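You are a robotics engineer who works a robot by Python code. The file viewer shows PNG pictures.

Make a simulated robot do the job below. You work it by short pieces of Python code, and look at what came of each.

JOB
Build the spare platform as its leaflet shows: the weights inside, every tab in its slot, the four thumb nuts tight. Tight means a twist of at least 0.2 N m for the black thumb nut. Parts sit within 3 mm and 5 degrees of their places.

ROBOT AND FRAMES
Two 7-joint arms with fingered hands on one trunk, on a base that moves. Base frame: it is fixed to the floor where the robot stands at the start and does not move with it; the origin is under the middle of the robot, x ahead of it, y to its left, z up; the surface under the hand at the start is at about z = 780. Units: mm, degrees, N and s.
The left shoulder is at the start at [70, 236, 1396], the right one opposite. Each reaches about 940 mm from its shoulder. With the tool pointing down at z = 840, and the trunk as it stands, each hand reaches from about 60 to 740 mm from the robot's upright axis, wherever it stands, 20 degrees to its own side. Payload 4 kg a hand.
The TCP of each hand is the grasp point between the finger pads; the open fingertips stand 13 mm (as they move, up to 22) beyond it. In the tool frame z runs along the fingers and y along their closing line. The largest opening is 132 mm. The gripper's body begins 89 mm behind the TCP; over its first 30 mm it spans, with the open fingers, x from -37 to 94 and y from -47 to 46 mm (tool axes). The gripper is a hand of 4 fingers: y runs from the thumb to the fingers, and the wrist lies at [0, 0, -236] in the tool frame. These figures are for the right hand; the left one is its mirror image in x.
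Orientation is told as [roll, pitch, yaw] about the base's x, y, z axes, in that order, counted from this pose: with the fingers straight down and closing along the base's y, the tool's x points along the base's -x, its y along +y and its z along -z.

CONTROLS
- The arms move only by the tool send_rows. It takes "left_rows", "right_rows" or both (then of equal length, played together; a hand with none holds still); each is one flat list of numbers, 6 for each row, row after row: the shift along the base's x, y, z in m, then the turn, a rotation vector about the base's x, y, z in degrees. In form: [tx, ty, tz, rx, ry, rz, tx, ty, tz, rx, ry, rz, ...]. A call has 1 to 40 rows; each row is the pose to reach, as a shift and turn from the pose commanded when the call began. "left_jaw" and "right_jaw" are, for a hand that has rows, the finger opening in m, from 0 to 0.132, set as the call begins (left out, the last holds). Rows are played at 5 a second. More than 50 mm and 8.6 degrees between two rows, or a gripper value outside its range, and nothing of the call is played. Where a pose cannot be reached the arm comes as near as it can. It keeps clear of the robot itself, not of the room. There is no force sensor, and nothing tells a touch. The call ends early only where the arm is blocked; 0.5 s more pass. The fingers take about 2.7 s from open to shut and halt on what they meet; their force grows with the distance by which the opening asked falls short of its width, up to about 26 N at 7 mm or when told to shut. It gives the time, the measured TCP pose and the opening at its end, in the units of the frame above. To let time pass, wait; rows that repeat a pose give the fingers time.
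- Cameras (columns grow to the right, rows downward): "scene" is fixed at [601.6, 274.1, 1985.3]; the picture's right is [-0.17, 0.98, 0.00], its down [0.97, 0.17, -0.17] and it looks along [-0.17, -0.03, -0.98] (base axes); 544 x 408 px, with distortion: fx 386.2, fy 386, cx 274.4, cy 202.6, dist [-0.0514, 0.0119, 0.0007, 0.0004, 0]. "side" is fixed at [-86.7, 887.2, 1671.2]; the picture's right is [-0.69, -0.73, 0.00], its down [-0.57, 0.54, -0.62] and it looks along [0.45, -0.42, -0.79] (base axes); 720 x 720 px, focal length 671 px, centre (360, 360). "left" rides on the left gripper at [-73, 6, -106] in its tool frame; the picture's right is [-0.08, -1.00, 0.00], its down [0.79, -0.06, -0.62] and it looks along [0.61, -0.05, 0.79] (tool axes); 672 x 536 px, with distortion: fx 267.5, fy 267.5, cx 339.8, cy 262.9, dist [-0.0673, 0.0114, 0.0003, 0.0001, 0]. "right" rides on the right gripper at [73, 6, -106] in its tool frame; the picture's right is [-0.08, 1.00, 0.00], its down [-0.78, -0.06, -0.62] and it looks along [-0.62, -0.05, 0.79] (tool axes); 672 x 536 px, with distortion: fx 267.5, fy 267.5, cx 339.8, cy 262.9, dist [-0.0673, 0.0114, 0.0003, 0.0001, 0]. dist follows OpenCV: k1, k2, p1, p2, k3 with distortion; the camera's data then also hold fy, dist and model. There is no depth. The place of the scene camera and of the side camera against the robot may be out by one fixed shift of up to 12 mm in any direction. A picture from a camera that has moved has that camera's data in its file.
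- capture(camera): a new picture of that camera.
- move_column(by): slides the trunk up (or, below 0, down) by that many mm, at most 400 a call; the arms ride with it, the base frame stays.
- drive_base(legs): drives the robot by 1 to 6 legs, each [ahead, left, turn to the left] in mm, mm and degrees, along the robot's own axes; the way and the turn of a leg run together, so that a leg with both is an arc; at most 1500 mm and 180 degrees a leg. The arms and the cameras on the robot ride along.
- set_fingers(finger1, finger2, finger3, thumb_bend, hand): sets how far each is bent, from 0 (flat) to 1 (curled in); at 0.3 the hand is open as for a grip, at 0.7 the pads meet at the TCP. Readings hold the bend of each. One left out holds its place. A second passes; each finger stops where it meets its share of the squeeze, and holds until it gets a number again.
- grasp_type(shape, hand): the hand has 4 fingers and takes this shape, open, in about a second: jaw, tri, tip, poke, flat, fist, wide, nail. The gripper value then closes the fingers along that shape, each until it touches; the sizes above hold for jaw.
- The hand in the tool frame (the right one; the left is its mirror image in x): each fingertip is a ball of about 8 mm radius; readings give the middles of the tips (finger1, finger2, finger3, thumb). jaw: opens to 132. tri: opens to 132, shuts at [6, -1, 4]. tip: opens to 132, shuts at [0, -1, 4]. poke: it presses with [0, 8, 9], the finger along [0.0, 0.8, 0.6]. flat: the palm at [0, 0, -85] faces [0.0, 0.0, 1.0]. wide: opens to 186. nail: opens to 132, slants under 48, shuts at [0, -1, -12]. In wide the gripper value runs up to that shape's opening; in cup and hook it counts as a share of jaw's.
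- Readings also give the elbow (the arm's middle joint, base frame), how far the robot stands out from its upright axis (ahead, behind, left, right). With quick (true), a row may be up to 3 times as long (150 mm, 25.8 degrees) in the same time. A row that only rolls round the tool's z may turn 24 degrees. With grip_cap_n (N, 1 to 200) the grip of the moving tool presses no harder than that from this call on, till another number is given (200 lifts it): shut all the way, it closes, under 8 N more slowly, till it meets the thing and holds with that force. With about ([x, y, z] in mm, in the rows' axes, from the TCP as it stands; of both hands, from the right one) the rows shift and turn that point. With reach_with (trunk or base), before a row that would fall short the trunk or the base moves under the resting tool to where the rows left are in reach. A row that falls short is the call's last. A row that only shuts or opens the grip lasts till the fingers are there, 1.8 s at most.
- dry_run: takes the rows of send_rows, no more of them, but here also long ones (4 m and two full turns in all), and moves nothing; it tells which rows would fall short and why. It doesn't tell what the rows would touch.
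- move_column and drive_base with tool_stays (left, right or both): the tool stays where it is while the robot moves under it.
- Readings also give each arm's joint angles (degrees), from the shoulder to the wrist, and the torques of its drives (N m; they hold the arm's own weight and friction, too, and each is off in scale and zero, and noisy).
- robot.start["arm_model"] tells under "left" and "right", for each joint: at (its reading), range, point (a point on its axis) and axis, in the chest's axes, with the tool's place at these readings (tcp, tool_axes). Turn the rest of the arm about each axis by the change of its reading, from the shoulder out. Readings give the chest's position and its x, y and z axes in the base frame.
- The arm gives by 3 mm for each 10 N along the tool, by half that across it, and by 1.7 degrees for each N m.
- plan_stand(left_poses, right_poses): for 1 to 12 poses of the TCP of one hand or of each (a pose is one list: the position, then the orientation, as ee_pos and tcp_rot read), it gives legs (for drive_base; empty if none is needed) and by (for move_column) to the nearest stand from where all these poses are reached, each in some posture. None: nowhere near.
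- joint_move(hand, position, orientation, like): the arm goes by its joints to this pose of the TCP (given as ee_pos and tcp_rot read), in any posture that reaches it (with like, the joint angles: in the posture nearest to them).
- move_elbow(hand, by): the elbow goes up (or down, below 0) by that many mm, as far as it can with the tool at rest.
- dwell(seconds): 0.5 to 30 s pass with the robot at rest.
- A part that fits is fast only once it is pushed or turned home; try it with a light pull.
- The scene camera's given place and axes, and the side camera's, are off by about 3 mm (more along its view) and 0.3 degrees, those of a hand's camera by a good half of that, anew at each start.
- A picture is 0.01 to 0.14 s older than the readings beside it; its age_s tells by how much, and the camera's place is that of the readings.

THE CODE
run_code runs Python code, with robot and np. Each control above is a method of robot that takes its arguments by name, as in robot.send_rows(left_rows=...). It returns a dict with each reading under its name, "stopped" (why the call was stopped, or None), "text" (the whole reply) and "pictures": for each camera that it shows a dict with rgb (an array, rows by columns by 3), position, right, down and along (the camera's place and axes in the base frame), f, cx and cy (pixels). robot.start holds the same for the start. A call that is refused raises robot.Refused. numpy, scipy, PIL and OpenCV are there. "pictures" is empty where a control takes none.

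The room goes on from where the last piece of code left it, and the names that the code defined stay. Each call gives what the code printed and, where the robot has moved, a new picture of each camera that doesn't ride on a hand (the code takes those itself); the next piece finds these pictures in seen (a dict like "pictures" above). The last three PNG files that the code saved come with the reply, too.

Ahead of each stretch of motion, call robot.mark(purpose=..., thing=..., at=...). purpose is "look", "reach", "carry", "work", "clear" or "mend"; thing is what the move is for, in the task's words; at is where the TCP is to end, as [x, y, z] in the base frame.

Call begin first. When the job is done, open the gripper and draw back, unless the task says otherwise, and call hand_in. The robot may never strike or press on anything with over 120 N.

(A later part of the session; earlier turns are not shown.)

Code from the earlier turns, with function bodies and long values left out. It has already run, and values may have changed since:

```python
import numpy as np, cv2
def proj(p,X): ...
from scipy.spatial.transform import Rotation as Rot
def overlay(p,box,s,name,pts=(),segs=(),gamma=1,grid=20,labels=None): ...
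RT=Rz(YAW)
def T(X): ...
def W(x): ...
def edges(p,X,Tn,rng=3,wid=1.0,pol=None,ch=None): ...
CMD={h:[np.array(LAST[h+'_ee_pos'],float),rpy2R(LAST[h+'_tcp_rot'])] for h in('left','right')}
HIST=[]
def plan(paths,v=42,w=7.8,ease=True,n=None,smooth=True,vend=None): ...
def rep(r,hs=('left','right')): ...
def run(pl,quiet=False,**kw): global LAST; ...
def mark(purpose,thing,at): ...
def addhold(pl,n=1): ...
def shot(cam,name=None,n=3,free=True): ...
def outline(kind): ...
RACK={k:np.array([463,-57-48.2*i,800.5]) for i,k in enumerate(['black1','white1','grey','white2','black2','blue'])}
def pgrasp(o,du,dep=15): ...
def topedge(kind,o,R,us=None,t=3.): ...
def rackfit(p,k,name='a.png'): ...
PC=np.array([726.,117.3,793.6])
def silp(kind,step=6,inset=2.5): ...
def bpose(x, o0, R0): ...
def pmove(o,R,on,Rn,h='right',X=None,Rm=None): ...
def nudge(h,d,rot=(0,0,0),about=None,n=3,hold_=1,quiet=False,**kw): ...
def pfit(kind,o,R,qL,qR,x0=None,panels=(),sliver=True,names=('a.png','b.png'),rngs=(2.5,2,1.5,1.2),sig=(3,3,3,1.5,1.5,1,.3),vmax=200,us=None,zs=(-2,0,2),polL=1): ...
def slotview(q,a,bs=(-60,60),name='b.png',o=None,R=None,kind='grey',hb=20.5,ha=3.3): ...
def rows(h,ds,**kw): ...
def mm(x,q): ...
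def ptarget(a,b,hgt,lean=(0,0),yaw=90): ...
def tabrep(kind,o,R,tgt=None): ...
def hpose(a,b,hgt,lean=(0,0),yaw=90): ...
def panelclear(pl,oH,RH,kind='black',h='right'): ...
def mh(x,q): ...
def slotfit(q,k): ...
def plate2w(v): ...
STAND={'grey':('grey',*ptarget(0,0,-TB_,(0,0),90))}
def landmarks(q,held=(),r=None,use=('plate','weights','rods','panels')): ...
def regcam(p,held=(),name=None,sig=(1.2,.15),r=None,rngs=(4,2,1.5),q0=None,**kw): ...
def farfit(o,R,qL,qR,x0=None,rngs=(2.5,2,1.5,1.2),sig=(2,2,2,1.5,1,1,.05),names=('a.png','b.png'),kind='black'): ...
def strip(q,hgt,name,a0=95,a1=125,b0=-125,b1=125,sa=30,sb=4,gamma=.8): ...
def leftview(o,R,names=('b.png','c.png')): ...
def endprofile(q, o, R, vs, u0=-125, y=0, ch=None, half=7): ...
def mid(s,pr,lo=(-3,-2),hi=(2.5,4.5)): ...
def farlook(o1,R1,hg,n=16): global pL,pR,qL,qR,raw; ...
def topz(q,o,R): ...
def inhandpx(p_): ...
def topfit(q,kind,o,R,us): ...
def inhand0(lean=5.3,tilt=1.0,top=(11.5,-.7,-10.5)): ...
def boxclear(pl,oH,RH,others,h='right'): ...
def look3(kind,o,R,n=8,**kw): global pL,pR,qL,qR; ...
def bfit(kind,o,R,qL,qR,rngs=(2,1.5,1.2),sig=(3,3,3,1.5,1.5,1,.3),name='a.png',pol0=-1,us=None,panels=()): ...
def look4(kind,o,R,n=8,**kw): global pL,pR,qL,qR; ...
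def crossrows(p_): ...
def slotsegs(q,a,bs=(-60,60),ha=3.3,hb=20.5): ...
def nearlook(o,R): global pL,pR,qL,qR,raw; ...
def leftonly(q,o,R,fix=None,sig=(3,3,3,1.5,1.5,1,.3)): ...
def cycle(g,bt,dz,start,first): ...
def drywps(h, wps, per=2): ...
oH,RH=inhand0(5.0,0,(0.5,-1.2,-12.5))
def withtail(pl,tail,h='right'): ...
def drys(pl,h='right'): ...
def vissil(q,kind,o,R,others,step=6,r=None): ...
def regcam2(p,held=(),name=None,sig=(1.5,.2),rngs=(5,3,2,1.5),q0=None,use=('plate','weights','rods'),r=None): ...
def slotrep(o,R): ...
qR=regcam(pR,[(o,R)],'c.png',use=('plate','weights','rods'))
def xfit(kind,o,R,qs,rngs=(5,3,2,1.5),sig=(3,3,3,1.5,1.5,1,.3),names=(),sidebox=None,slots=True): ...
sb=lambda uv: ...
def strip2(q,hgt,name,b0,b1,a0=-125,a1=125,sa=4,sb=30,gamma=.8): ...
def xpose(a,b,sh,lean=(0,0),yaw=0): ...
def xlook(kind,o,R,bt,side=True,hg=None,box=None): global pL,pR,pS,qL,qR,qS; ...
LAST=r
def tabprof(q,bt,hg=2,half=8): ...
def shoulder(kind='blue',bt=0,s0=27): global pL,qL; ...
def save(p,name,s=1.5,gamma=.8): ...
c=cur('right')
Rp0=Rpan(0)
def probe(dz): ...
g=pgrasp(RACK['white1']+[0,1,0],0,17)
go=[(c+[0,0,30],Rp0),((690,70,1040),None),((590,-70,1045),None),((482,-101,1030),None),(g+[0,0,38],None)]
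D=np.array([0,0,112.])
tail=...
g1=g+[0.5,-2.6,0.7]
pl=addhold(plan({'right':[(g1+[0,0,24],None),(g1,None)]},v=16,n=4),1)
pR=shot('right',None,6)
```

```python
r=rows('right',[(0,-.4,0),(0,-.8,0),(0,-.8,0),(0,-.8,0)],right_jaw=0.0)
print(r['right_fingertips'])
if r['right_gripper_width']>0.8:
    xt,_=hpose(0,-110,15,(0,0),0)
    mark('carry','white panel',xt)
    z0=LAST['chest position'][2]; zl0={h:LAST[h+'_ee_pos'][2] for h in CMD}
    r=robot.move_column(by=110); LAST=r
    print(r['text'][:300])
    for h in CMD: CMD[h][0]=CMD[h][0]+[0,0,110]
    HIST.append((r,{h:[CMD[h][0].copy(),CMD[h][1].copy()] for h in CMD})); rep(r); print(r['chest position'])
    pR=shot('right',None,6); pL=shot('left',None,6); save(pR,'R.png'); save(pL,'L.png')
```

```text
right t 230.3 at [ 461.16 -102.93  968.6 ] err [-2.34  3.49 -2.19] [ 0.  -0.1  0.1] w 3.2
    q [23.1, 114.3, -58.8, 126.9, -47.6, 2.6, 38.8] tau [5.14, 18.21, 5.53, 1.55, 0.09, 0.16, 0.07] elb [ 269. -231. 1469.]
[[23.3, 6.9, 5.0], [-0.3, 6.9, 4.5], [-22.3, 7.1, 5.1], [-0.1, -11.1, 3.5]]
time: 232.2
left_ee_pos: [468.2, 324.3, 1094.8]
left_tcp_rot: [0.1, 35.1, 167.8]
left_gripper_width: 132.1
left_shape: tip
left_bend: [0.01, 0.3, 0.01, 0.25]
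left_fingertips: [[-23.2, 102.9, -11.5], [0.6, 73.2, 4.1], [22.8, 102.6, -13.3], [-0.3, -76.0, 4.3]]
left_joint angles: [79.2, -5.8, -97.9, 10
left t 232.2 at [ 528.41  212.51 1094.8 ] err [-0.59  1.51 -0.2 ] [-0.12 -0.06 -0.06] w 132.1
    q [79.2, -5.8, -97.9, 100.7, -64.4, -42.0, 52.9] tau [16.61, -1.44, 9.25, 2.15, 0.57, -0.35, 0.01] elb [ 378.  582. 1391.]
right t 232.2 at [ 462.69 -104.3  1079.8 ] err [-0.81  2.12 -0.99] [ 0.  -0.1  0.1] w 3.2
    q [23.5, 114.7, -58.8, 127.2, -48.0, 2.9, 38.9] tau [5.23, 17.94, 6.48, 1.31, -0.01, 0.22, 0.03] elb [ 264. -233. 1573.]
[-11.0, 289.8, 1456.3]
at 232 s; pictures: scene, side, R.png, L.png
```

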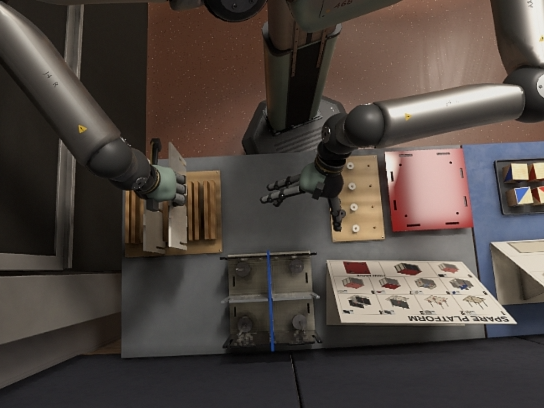

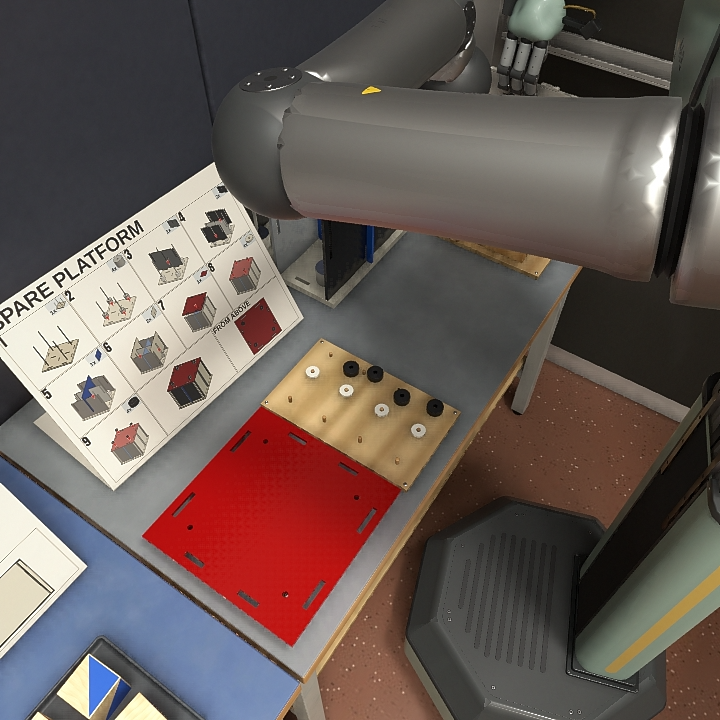

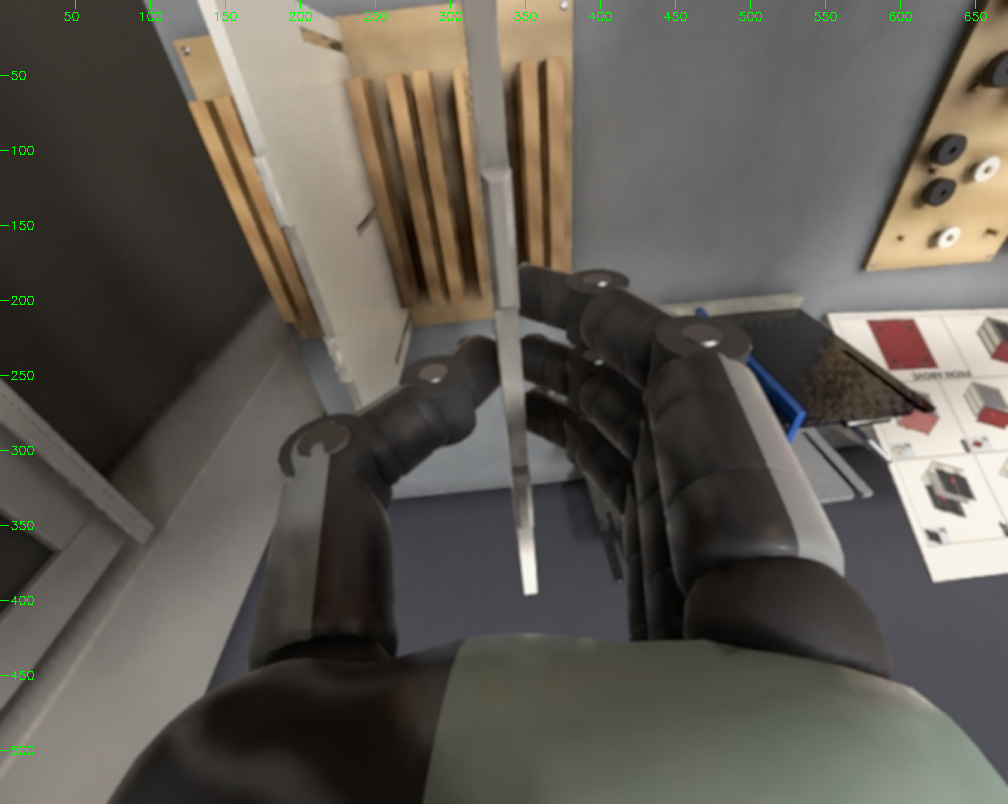

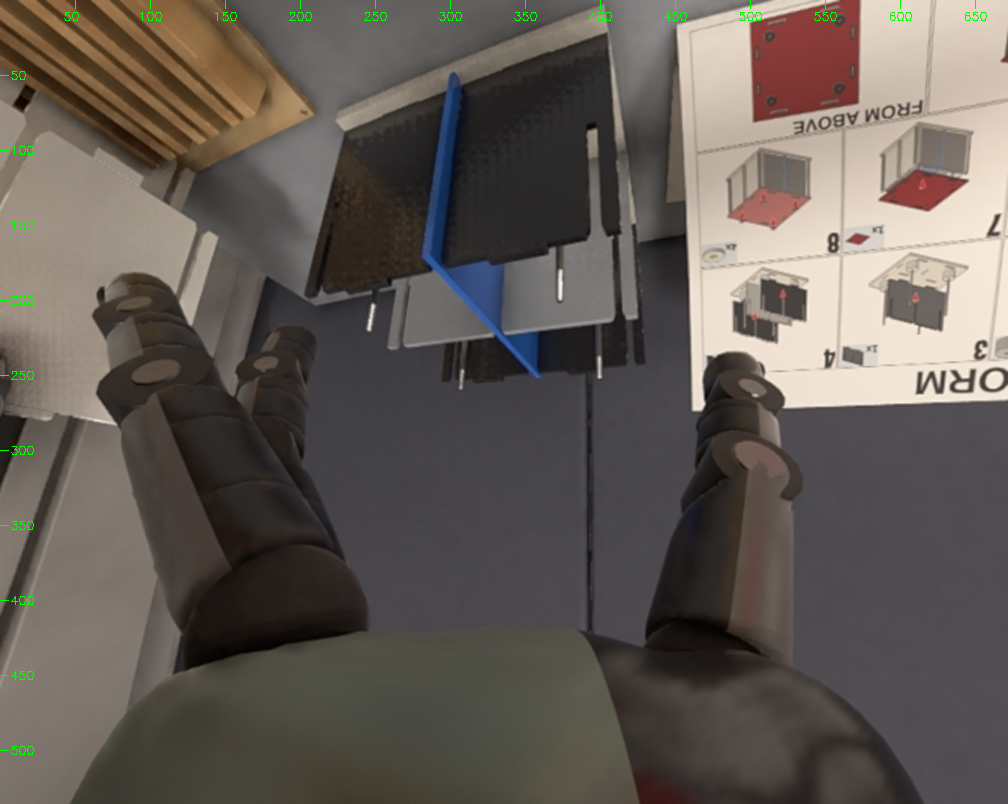

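```python
print(outline('white'))
# in-hand pose from the grasp
r0=HIST[-2][0]; print(T(r0['right_ee_pos']))
```

```text
[[-125.     0. ]
 [-115.3    0. ]
 [-113.3    6. ]
 [-113.3   91.3]
 [-106.7   91.3]
 [-106.7    6. ]
 [-104.7    0. ]
 [ -60.     0. ]
 [ -60.   -11.5]
 [ -30.   -11.5]
 [ -30.     0. ]
 [  -5.3    0. ]
 [  -3.3    6. ]
 [  -3.3   91.3]
 [   3.3   91.3]
 [   3.3    6. ]
 [   5.3    0. ]
 [  30.     0. ]
 [  30.   -11.5]
 [  60.   -11.5]
 [  60.     0. ]
 [ 104.7    0. ]
 [ 106.7    6. ]
 [ 106.7   91.3]
 [ 113.3   91.3]
 [ 113.3    6. ]
 [ 115.3    0. ]
 [ 125.     0. ]
 [ 125.   182. ]
 [  60.   182. ]
 [  60.   187.5]
 [  30.   187.5]
 [  30.   182. ]
 [ -30.   182. ]
 [ -30.   187.5]
 [ -60.   187.5]
 [ -60.   182. ]
 [-125.   182. ]
 [-125.     0. ]]
[ 461.16 -102.93  968.6 ]
at 232 s; pictures: none, as the robot has not moved
```

```python
oH=np.array([-1.3,-17.06,168.3])
xh,Rh=hpose(0,-110,196-11.5,(0,0),0); xh=xh-[-1,2.5,0]; print(xh,Rot.from_matrix(Rh@Rp0.T).as_rotvec(degrees=True))
best=None
for wp in ([((600,-104,1086),None),((700,-100,1120),None),((727,-55,1163),Rh),(xh+[0,-10,6],Rh),(xh,Rh)],
           [((600,-104,1070),None),((715,-104,1085),None),((730,-62,1160),Rh),(xh+[0,-10,6],Rh),(xh,Rh)],
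           [((600,-90,1060),None),((725,-85,1065),None),((735,-58,1158),Rh),(xh+[0,-10,6],Rh),(xh,Rh)]):
    pl=addhold(plan({'right':wp},v=30),1)
    print(len(pl['right'][0]),drys(withtail(pl,[(xh-[0,0,168],Rh)])),'|',drys(withtail(pl,[(xh-[0,0,168],Rh),(xh+[0,220,-168],Rh)])))
    boxclear(pl,oH,RH,[(o,R) for k,o,R in STAND.values()]+[(W(RACK['white2']),RT)]); panelclear(pl,oH,RH)
pL=shot('left',None,8); qL=regcam2(pL,[],name='a.png')
o,R=xpose(0,-110,196); X=o+np.c_[outline('white')[:,0],0*outline('white')[:,0],outline('white')[:,1]]@R.T
o2,R2=xpose(0,110,196); X2=o2+np.c_[outline('white')[:,0],0*outline('white')[:,0],outline('white')[:,1]]@R.T
overlay(pL,(0,0,672,536),2,'b.png',segs=[proj(qL,X),proj(qL,X2)],gamma=.7)
```

```text
[ 725.61    7.13 1158.75] [ 0.98  0.22 -0.05]
16 every row is in reach | every row is in reach
panel gaps [84, 84, 84, 85, 86, 86, 85, 85, 87, 84, 66, 40, 12, 0, -2, -2]
rod gap, max a, max b, min b, min z [(148, 601, -108, -112, 900), (143, 623, -108, -112, 901), (141, 652, -108, -111, 901), (141, 680, -107, -111, 903), (140, 709, -106, -110, 904), (139, 738, -106, -109, 907), (140, 766, -107, -110, 912), (141, 793, -108, -111, 921), (139, 819, -105, -109, 934), (126, 836, -93, -95, 953), (108, 847, -76, -77, 973), (82, 854, -51, -51, 983), (54, 853, -22, -22, 984), (34, 852, -3, -3, 984), (27, 852, 5, 5, 978), (27, 852, 5, 5, 978)]
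17 every row is in reach | every row is in reach
panel gaps [84, 85, 85, 86, 86, 86, 84, 82, 82, 91, 80, 66, 41, 12, 0, -2, -2]
rod gap, max a, max b, min b, min z [(148, 601, -108, -112, 898), (143, 623, -108, -111, 895), (140, 652, -107, -110, 892), (140, 682, -107, -110, 890), (139, 711, -106, -110, 890), (139, 741, -106, -110, 890), (141, 770, -108, -112, 891), (143, 799, -110, -114, 894), (143, 828, -110, -114, 899), (133, 845, -100, -102, 916), (122, 849, -89, -91, 943), (108, 853, -76, -77, 969), (83, 857, -52, -52, 981), (54, 853, -23, -23, 984), (35, 852, -3, -3, 984), (27, 852, 5, 5, 978), (27, 852, 5, 5, 978)]
18 every row is in reach | every row is in reach
panel gaps [85, 89, 91, 88, 85, 83, 83, 83, 84, 80, 71, 66, 59, 39, 11, 0, -2, -2]
rod gap, max a, max b, min b, min z [(147, 600, -107, -110, 898), (139, 622, -104, -107, 893), (133, 649, -100, -103, 887), (130, 677, -96, -100, 883), (127, 706, -94, -97, 880), (125, 734, -92, -95, 879), (124, 763, -91, -95, 880), (125, 791, -92, -96, 880), (125, 820, -92, -96, 881), (122, 848, -89, -93, 884), (113, 855, -80, -82, 907), (108, 857, -75, -77, 935), (101, 859, -69, -70, 963), (81, 861, -49, -50, 980), (53, 854, -22, -22, 983), (34, 852, -3, -3, 984), (27, 852, 5, 5, 978), (27, 852, 5, 5, 978)]
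fit [-1.64  0.55 -0.3  -0.07  0.09  0.05  6.55 -0.   -0.08 -0.46  0.11] +- [0.21 0.2  0.26 0.04 0.04 0.02 0.17 0.2  0.16 0.05 0.07] n [485] med px 0.12
at 232 s; pictures: scene, side, a.png, b.png
```

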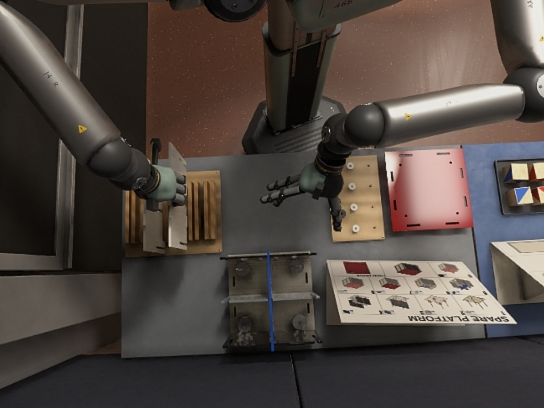

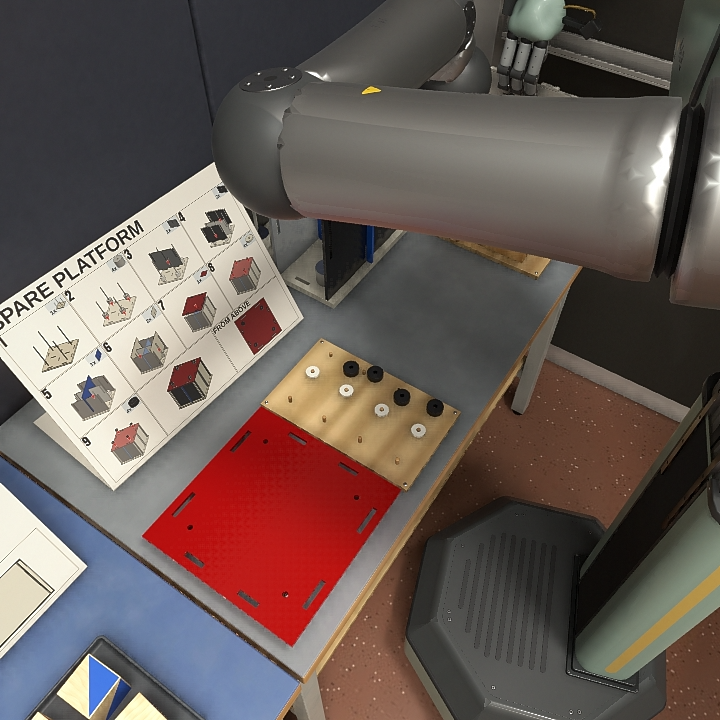

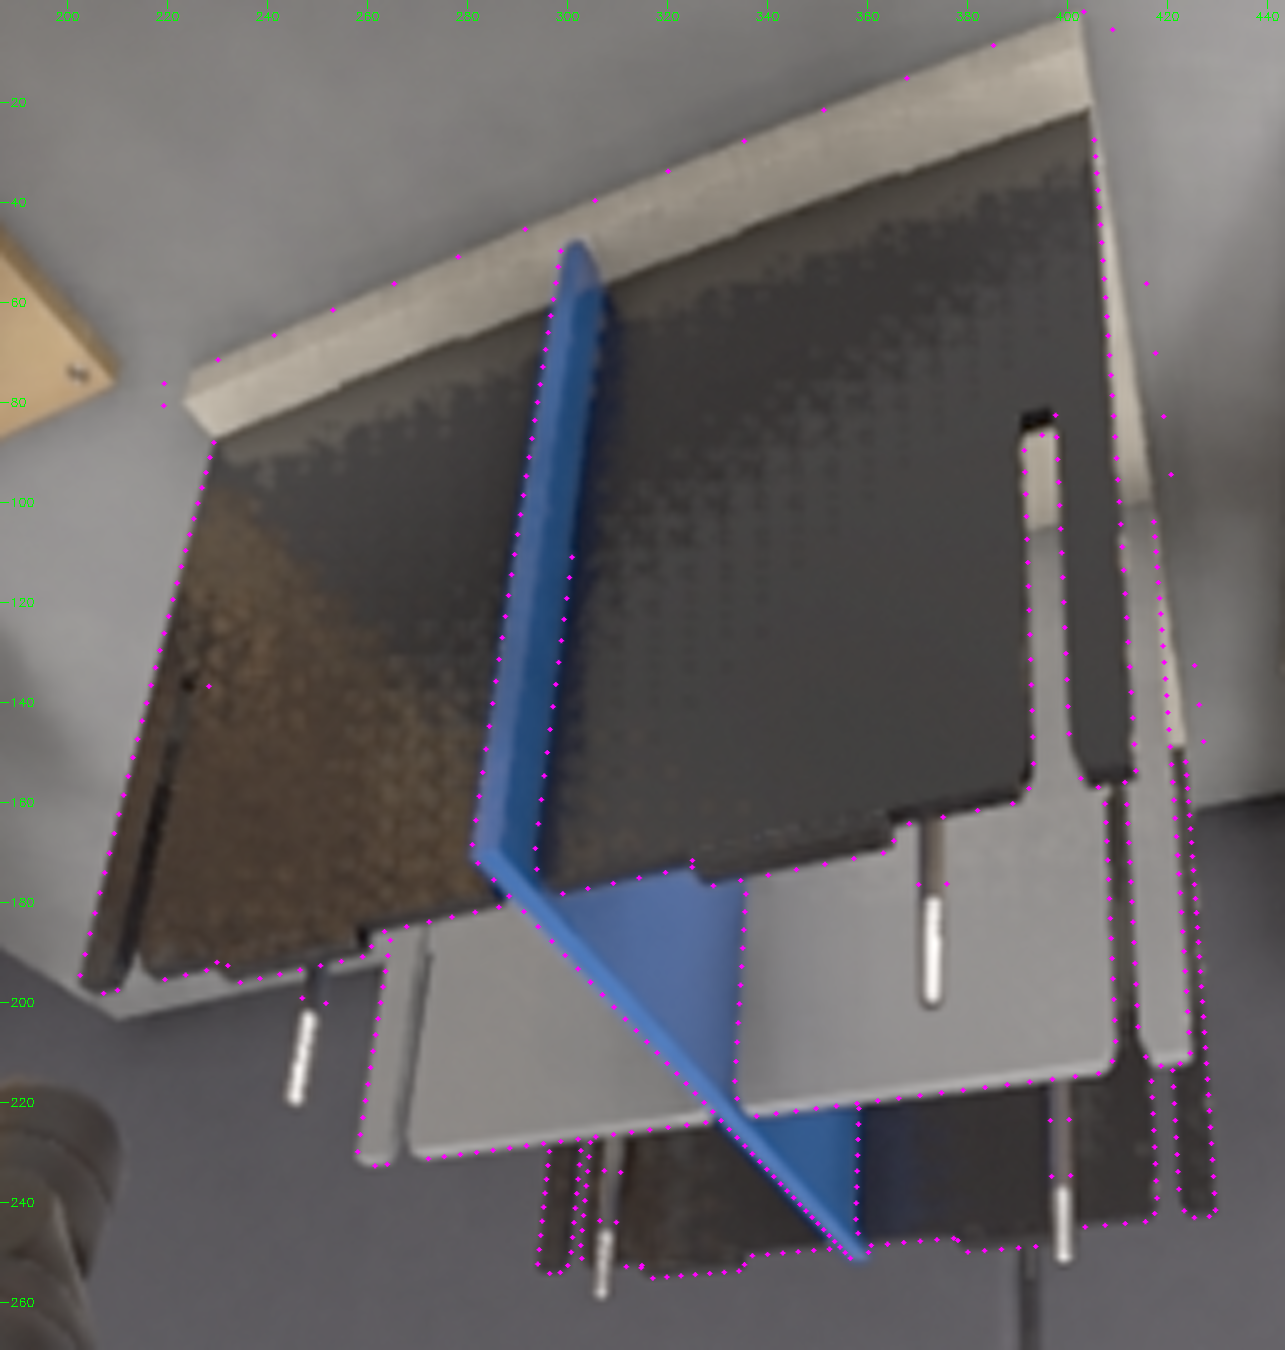

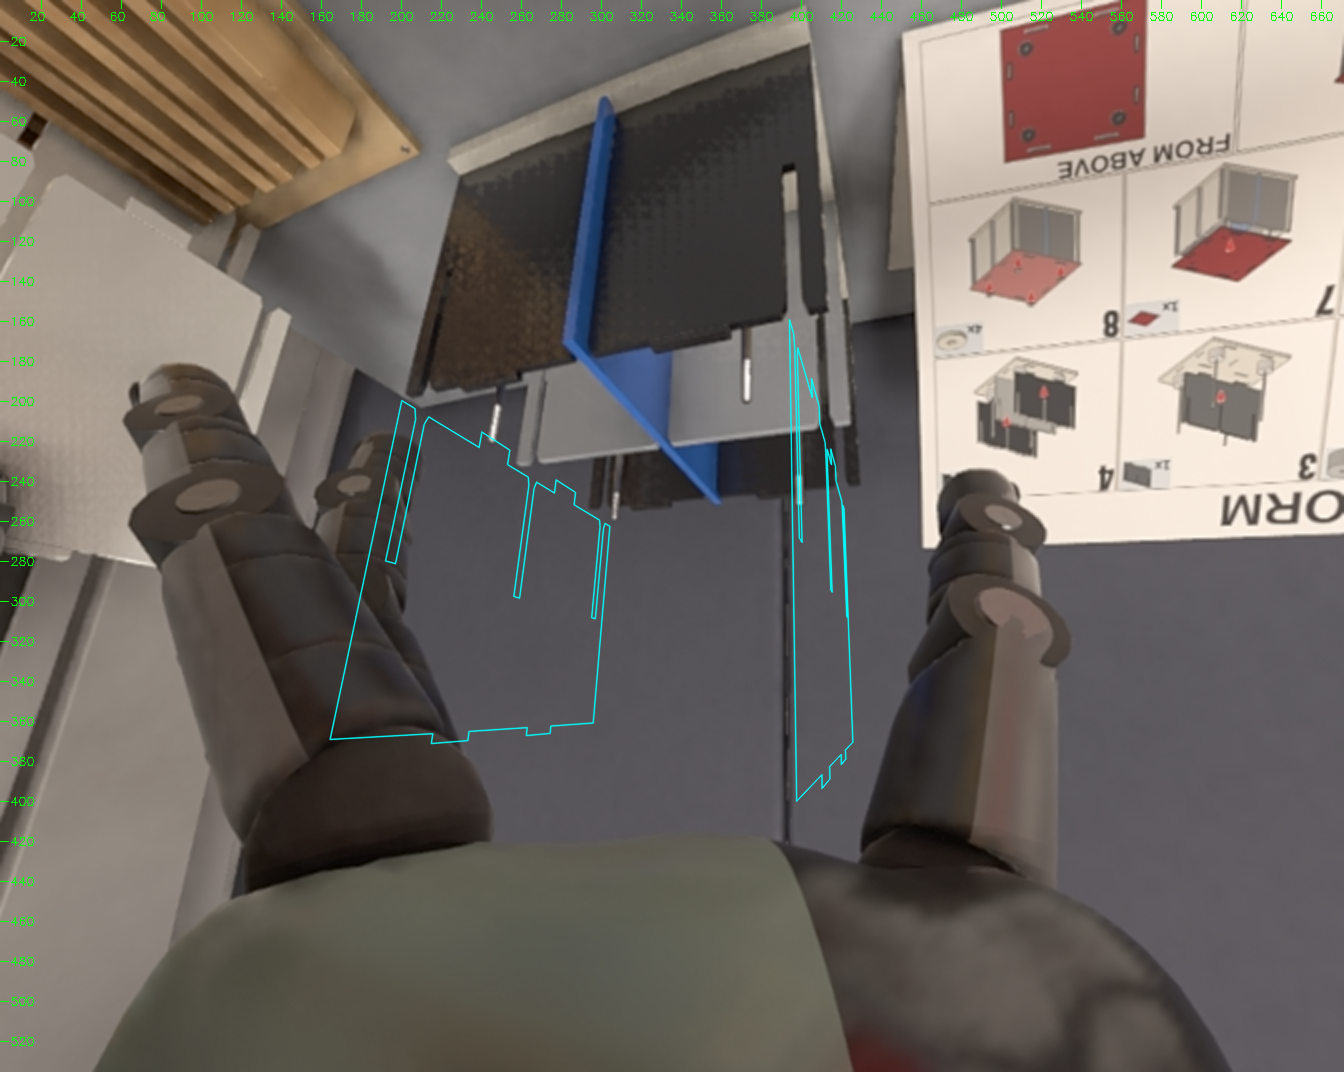

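```python
wp=[((600,-104,1086),None),((700,-100,1120),None),((727,-55,1163),Rh),(xh+[0,-10,6],Rh),(xh,Rh)]
pl=addhold(plan({'right':wp},v=28),2)
r=run(pl)
o,R=xpose(0,-110,196)
def xlook2(kind,o,R,bt,hg=None):
    global pL,pR,qL,qR
    pL=shot('left',None,8); pR=shot('right',None,8)
    qL=regcam2(pL,[(kind,o,R)],use=('rods',)); qR=regcam(pR,[(o,R)],use=('plate','weights','rods'))
    a=xfit(kind,o,R,[qL,qR],rngs=(5,3,2,1.5,1.5),names=('a.png','b.png'))
    strip2(qR,(o-W(PC))[2]-5 if hg is None else hg,'c.png',bt-14,bt+16); return a
o1,R1=xlook2('white',o,R,-110,182)
```

```text
right t 236.5 at [ 725.08   10.21 1158.7 ] err [-0.52  3.09 -0.05] [ 0.2  -0.1   0.15] w 3.3
    q [110.2, 61.9, -118.1, 80.2, -78.4, 15.0, 36.3] tau [18.06, -3.04, 8.52, 0.24, 0.12, 0.15, -0.05] elb [ 457. -131. 1510.]
fit [-1.    0.43  0.31 -0.07  0.09  0.03  0.25  0.   -0.08 -0.45  0.08] +- [0.22 0.21 0.27 0.04 0.04 0.03 0.15 0.2  0.17 0.05 0.07] n [461] med px 0.12
fit [-1.38 -0.29 -0.02  0.03  0.05 -0.06  0.35  0.02  0.1 ] +- [0.46 0.7  0.75 0.09 0.07 0.06 0.12 0.13 0.08] n [109] med px 0.12
fit [ 1.99 -3.46 -1.92 -0.82 -0.71  0.57 -0.03] +- [0.42 0.43 0.23 0.14 0.12 0.08 0.1 ] n [211, 38] med px 0.3
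 slot -110 [-107.99 -114.56  192.72]
 slot 0 [   1.99 -113.46  194.08]
 slot 110 [ 111.98 -112.36  195.44]
 up lean (a,b) deg [-0.72  0.81] yaw 0.57
at 236 s; pictures: scene, side, a.png, b.png, c.png
```

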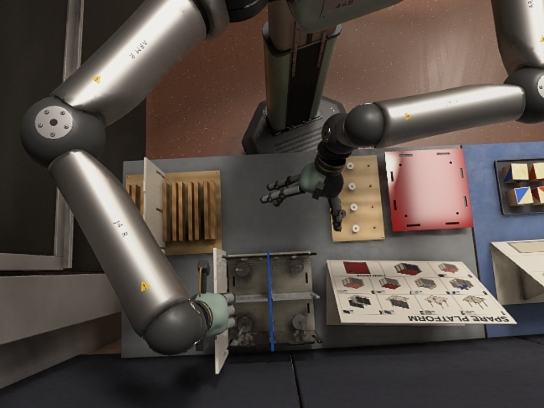

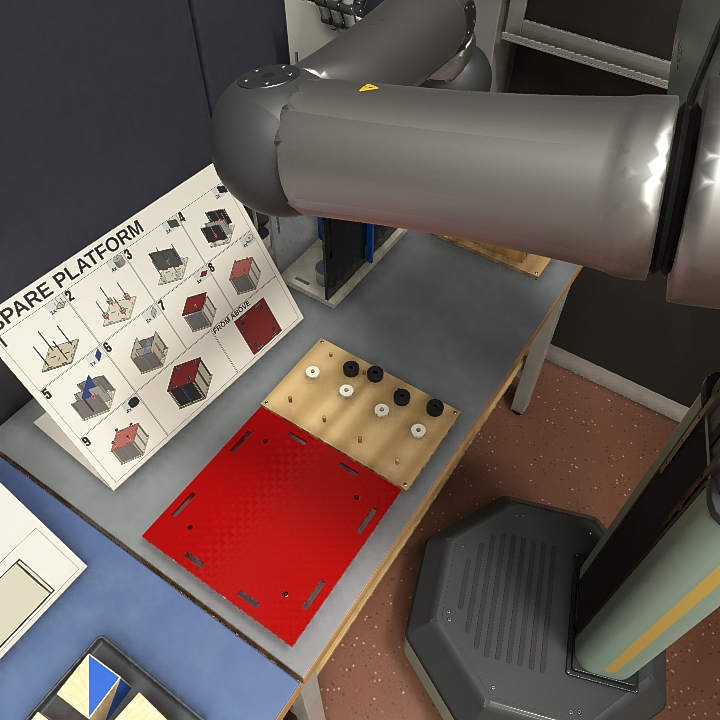

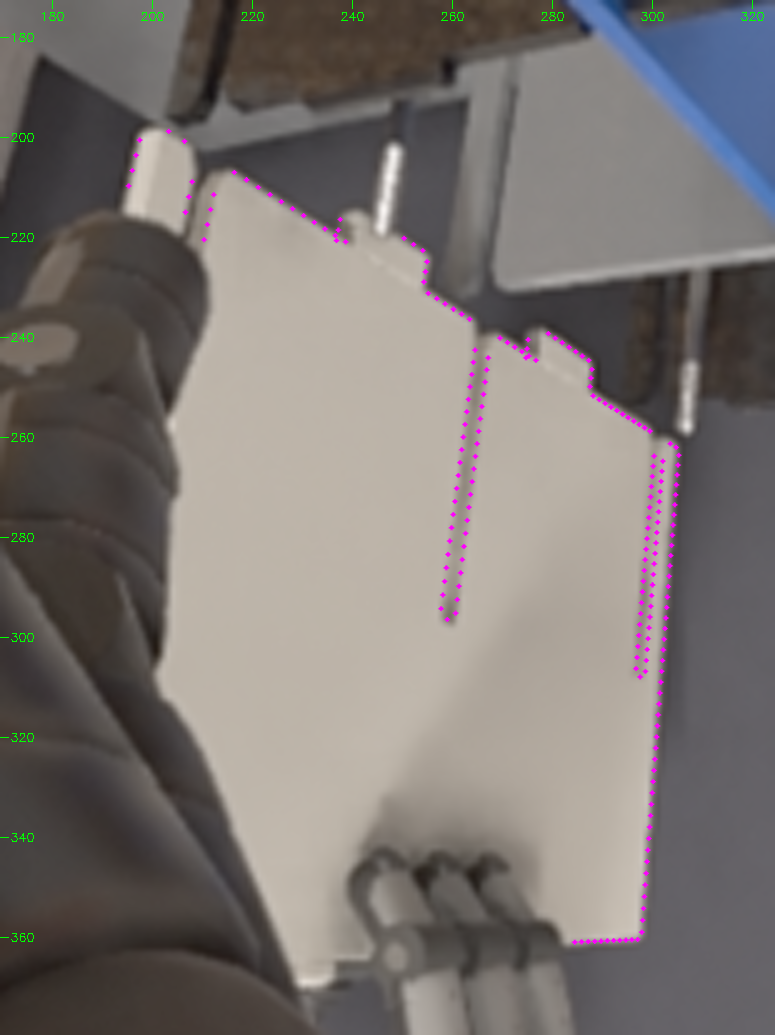

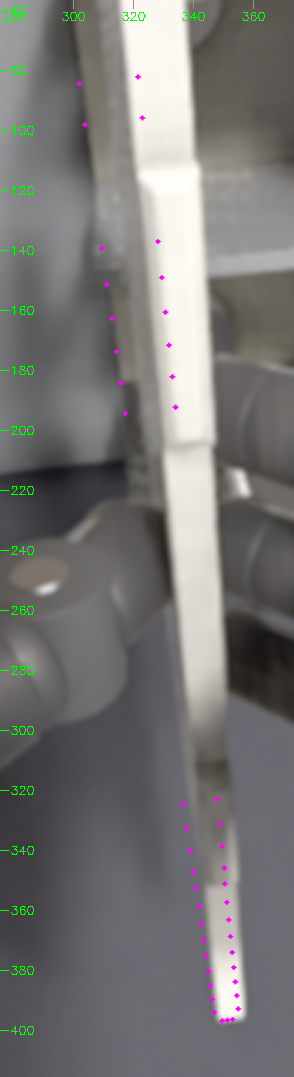

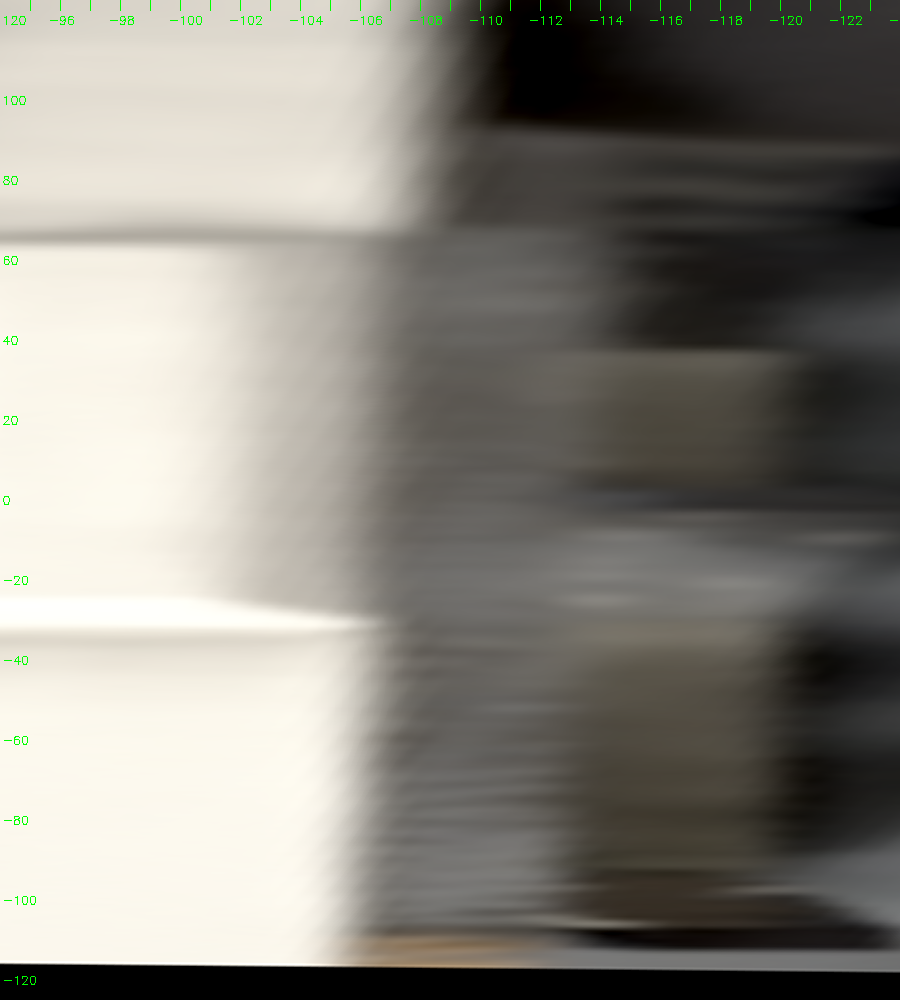

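```python
def topinit(q,kind,o,R):
    us=np.r_[np.linspace(-68,-63,3),np.linspace(-25,-5,4),np.linspace(65,120,10)]; best=None
    for l in np.arange(-3,3.01,.15):
        for yw in np.arange(-1.5,1.51,.3):
            o_,R_=bpose(np.array([0,0,0,l,0,yw]),o,R); X,Tn=topedge(kind,o_,R_,us,t=2.95)[:2]
            e,n,st=edges(q,X,Tn,1.5); s=((np.abs(((proj(q,X)-e)*n).sum(1))<.8)*np.minimum(st,25)).sum()
            if best is None or s>best[0]: best=(s,l,yw,o_,R_)
    print('top init',best[:3]); return best[3:]
oi,Ri=topinit(qR,'white',o,R)
o1,R1=xfit('white',oi,Ri,[qL,qR],rngs=(3,2,1.5,1.5),names=('a.png','b.png'))
print('cam',(qR['position']-W(PC))@RT)
overlay(pR,(240,0,400,200),6,'c.png',pts=proj(qR,np.vstack([o1+np.c_[np.linspace(-125,125,26),np.full(26,-3),np.zeros(26)]@R1.T,plate2w(np.array([[a,b,182] for a in(-110,0,110) for b in(-113.3,-115.3,-125)]))])),gamma=.6)
```

```text
top init (np.float64(611.7725464084953), np.float64(-0.9000000000000012), np.float64(-0.5999999999999999))
fit [-2.75  0.04 -0.06  0.09  0.2   0.01 -0.12] +- [0.32 0.31 0.17 0.1  0.08 0.03 0.08] n [213, 42] med px 0.15
 slot -110 [-112.75 -108.8   196.31]
 slot 0 [  -2.75 -109.94  195.94]
 slot 110 [ 107.24 -111.07  195.56]
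 up lean (a,b) deg [0.2  0.81] yaw -0.59
cam [ -73.31 -111.25  469.86]
at 236 s; pictures: a.png, b.png, c.png
```

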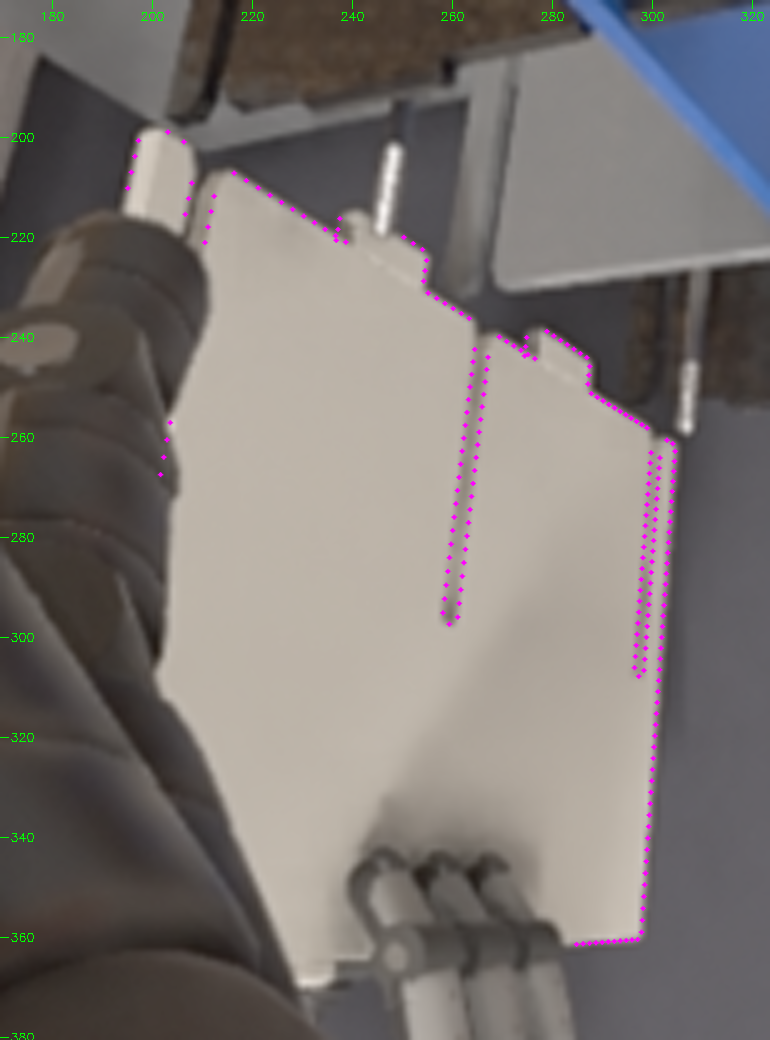

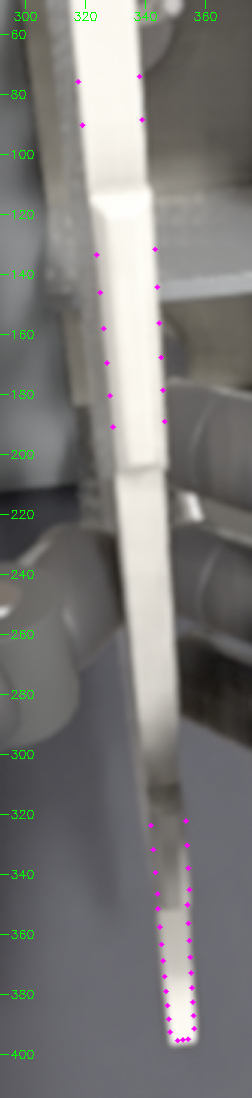

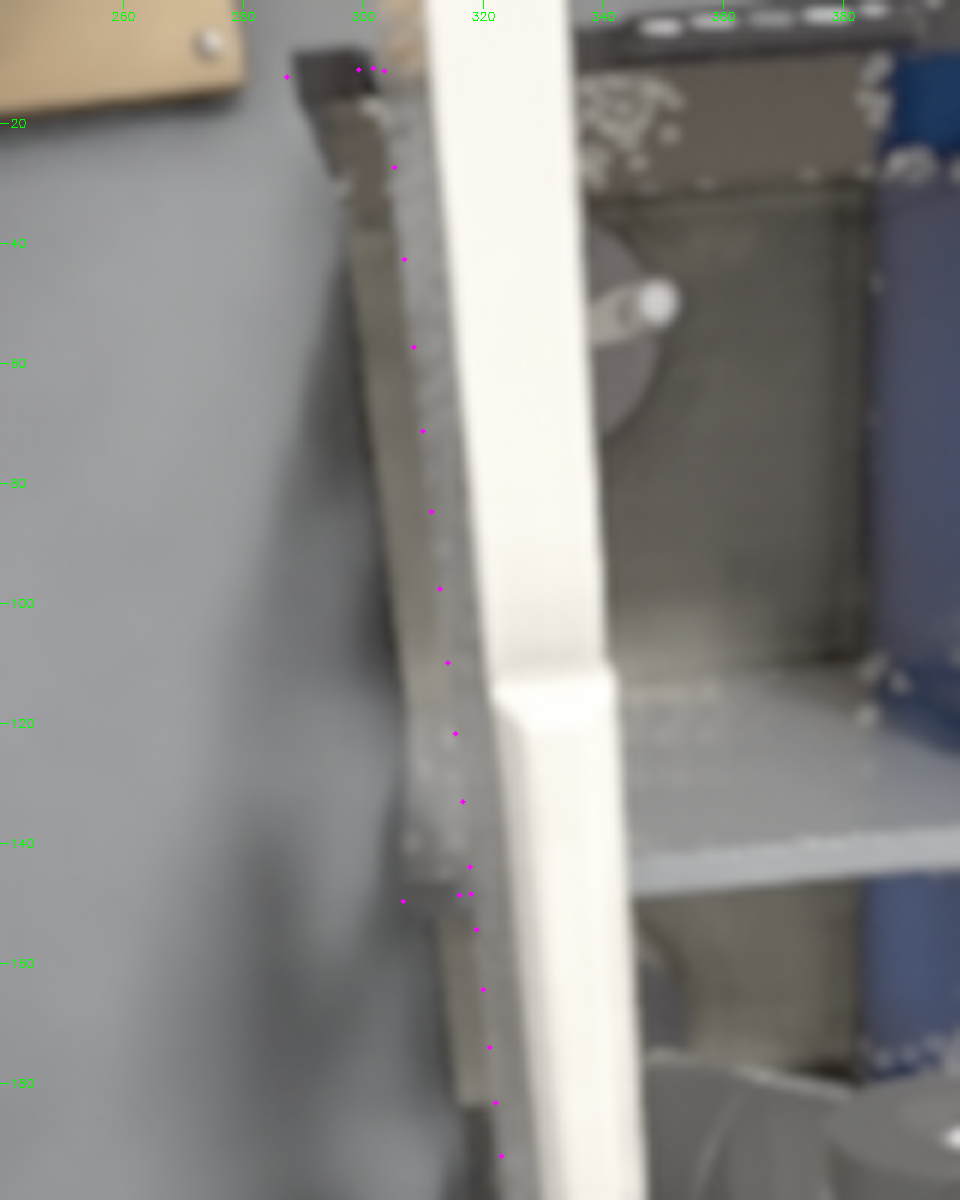

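```python
def topcheck(q,o1,R1,bt,name='c.png'):
    P=np.array([[u,y,z] for u,z in((-60,182),(-30,182),(-30,187.5),(30,182),(30,187.5),(60,187.5),(125,182)) for y in(-3,3)]); X=o1+P@R1.T
    s=np.sign(bt); Y=plate2w(np.array([[a+da,b,182] for a in(-110,0,110) for da in(-3,3) for b in(s*125,s*115.3,s*104.7,s*95,s*60)]))
    overlay(q,(270,0,390,205),6,name,pts=proj(q,np.vstack([X,Y])),gamma=.6)
    overlay(q,(300,270,390,410),6,'b.png',pts=proj(q,np.vstack([X,Y])),gamma=.6)
topcheck(qR,o1,R1,-110)
print(proj(qR,o1+np.array([[-60,0,182],[-59,0,182],[-60,0,183],[125,0,182],[126,0,182],[125,0,183]])@R1.T))
```

```text
[[330.22 105.53]
 [330.5  109.15]
 [330.47 105.97]
 [352.47 395.13]
 [352.52 395.75]
 [352.66 396.46]]
at 236 s; pictures: c.png, b.png
```

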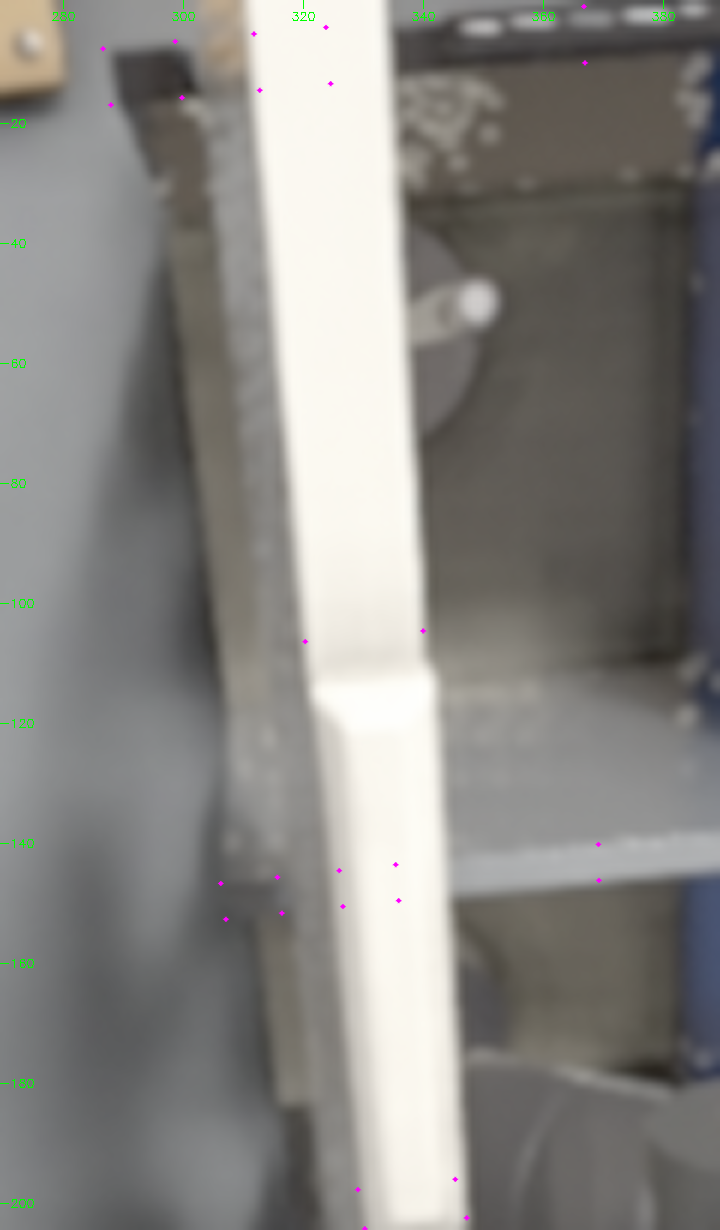

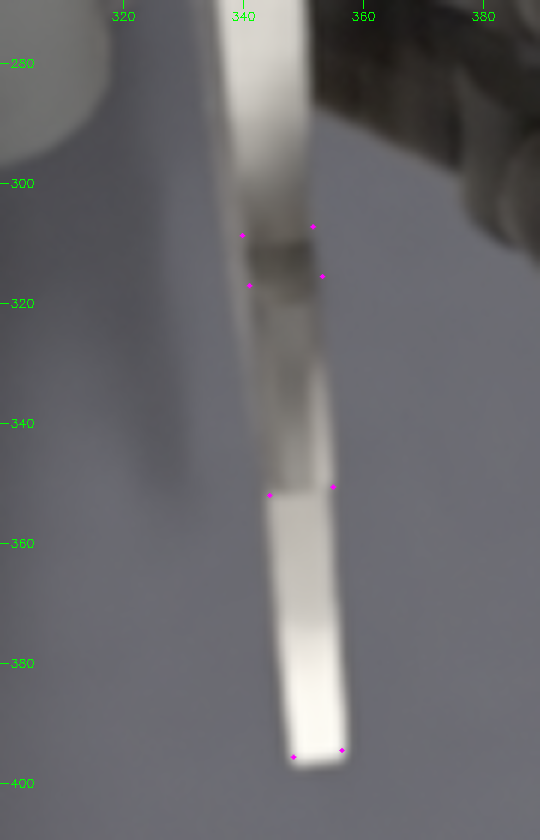

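```python
o1c=o1+W([1.5,0,0])
tg=[pmove(o1c,R1,*xpose(0,-110,s)) for s in(191,186,182,178,173,165,155,146,140,140)]
X=np.array([W(x) for x,R_ in tg]); Rm=np.array([R_ for x,R_ in tg])
X[0]=(X[0]*2+CMD['right'][0]-[0,0,5])/3; Rm[0]=Rot.from_matrix([Rm[0],Rm[0],CMD['right'][1]]).mean().as_matrix()
print(T(X[-1]))
r=run({'right':(X,Rm)})
o,R=xpose(0,-110,140)
pL=shot('left',None,8); pR=shot('right',None,8)
qL=regcam2(pL,[('white',o,R)],use=('rods',)); qR=regcam(pR,[(o,R)],use=('plate','weights','rods'))
oi,Ri=topinit(qR,'white',o,R); o1,R1=xfit('white',oi,Ri,[qL,qR],rngs=(3,2,1.5,1.5),names=('a.png','b.png')); save(pR,'R.png')
```

```text
[ 726.28    4.68 1102.79]
right t 238.8 at [ 724.04    5.63 1101.4 ] err [-2.24  0.95 -1.39] [-0.11 -0.3   0.06] w 3.3
    q [103.1, 62.4, -118.1, 79.3, -71.1, 13.2, 35.6] tau [18.41, -1.34, 8.04, 0.22, 0.1, 0.18, -0.03] elb [ 461. -131. 1487.]
fit [-0.93  0.4   0.37 -0.07  0.1   0.04  0.25  0.   -0.08 -0.44  0.08] +- [0.23 0.22 0.28 0.04 0.04 0.03 0.15 0.2  0.16 0.05 0.07] n [422] med px 0.12
fit [-0.56  0.15  0.95  0.08 -0.03  0.05  0.41  0.03  0.03] +- [0.43 0.78 0.69 0.11 0.08 0.06 0.13 0.15 0.09] n [62] med px 0.13
top init (np.float64(679.9205722309114), np.float64(0.29999999999999805), np.float64(2.220446049250313e-16))
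fit [-0.31 -1.55 -0.12 -0.52 -0.37  0.02 -0.12] +- [0.28 0.32 0.17 0.1  0.1  0.03 0.07] n [178, 42] med px 0.16
 slot -110 [-110.31 -111.58  139.17]
 slot 0 [  -0.31 -111.55  139.87]
 slot 110 [ 109.69 -111.52  140.58]
 up lean (a,b) deg [-0.37  0.22] yaw 0.02
at 239 s; pictures: scene, side, a.png, b.png, R.png
```

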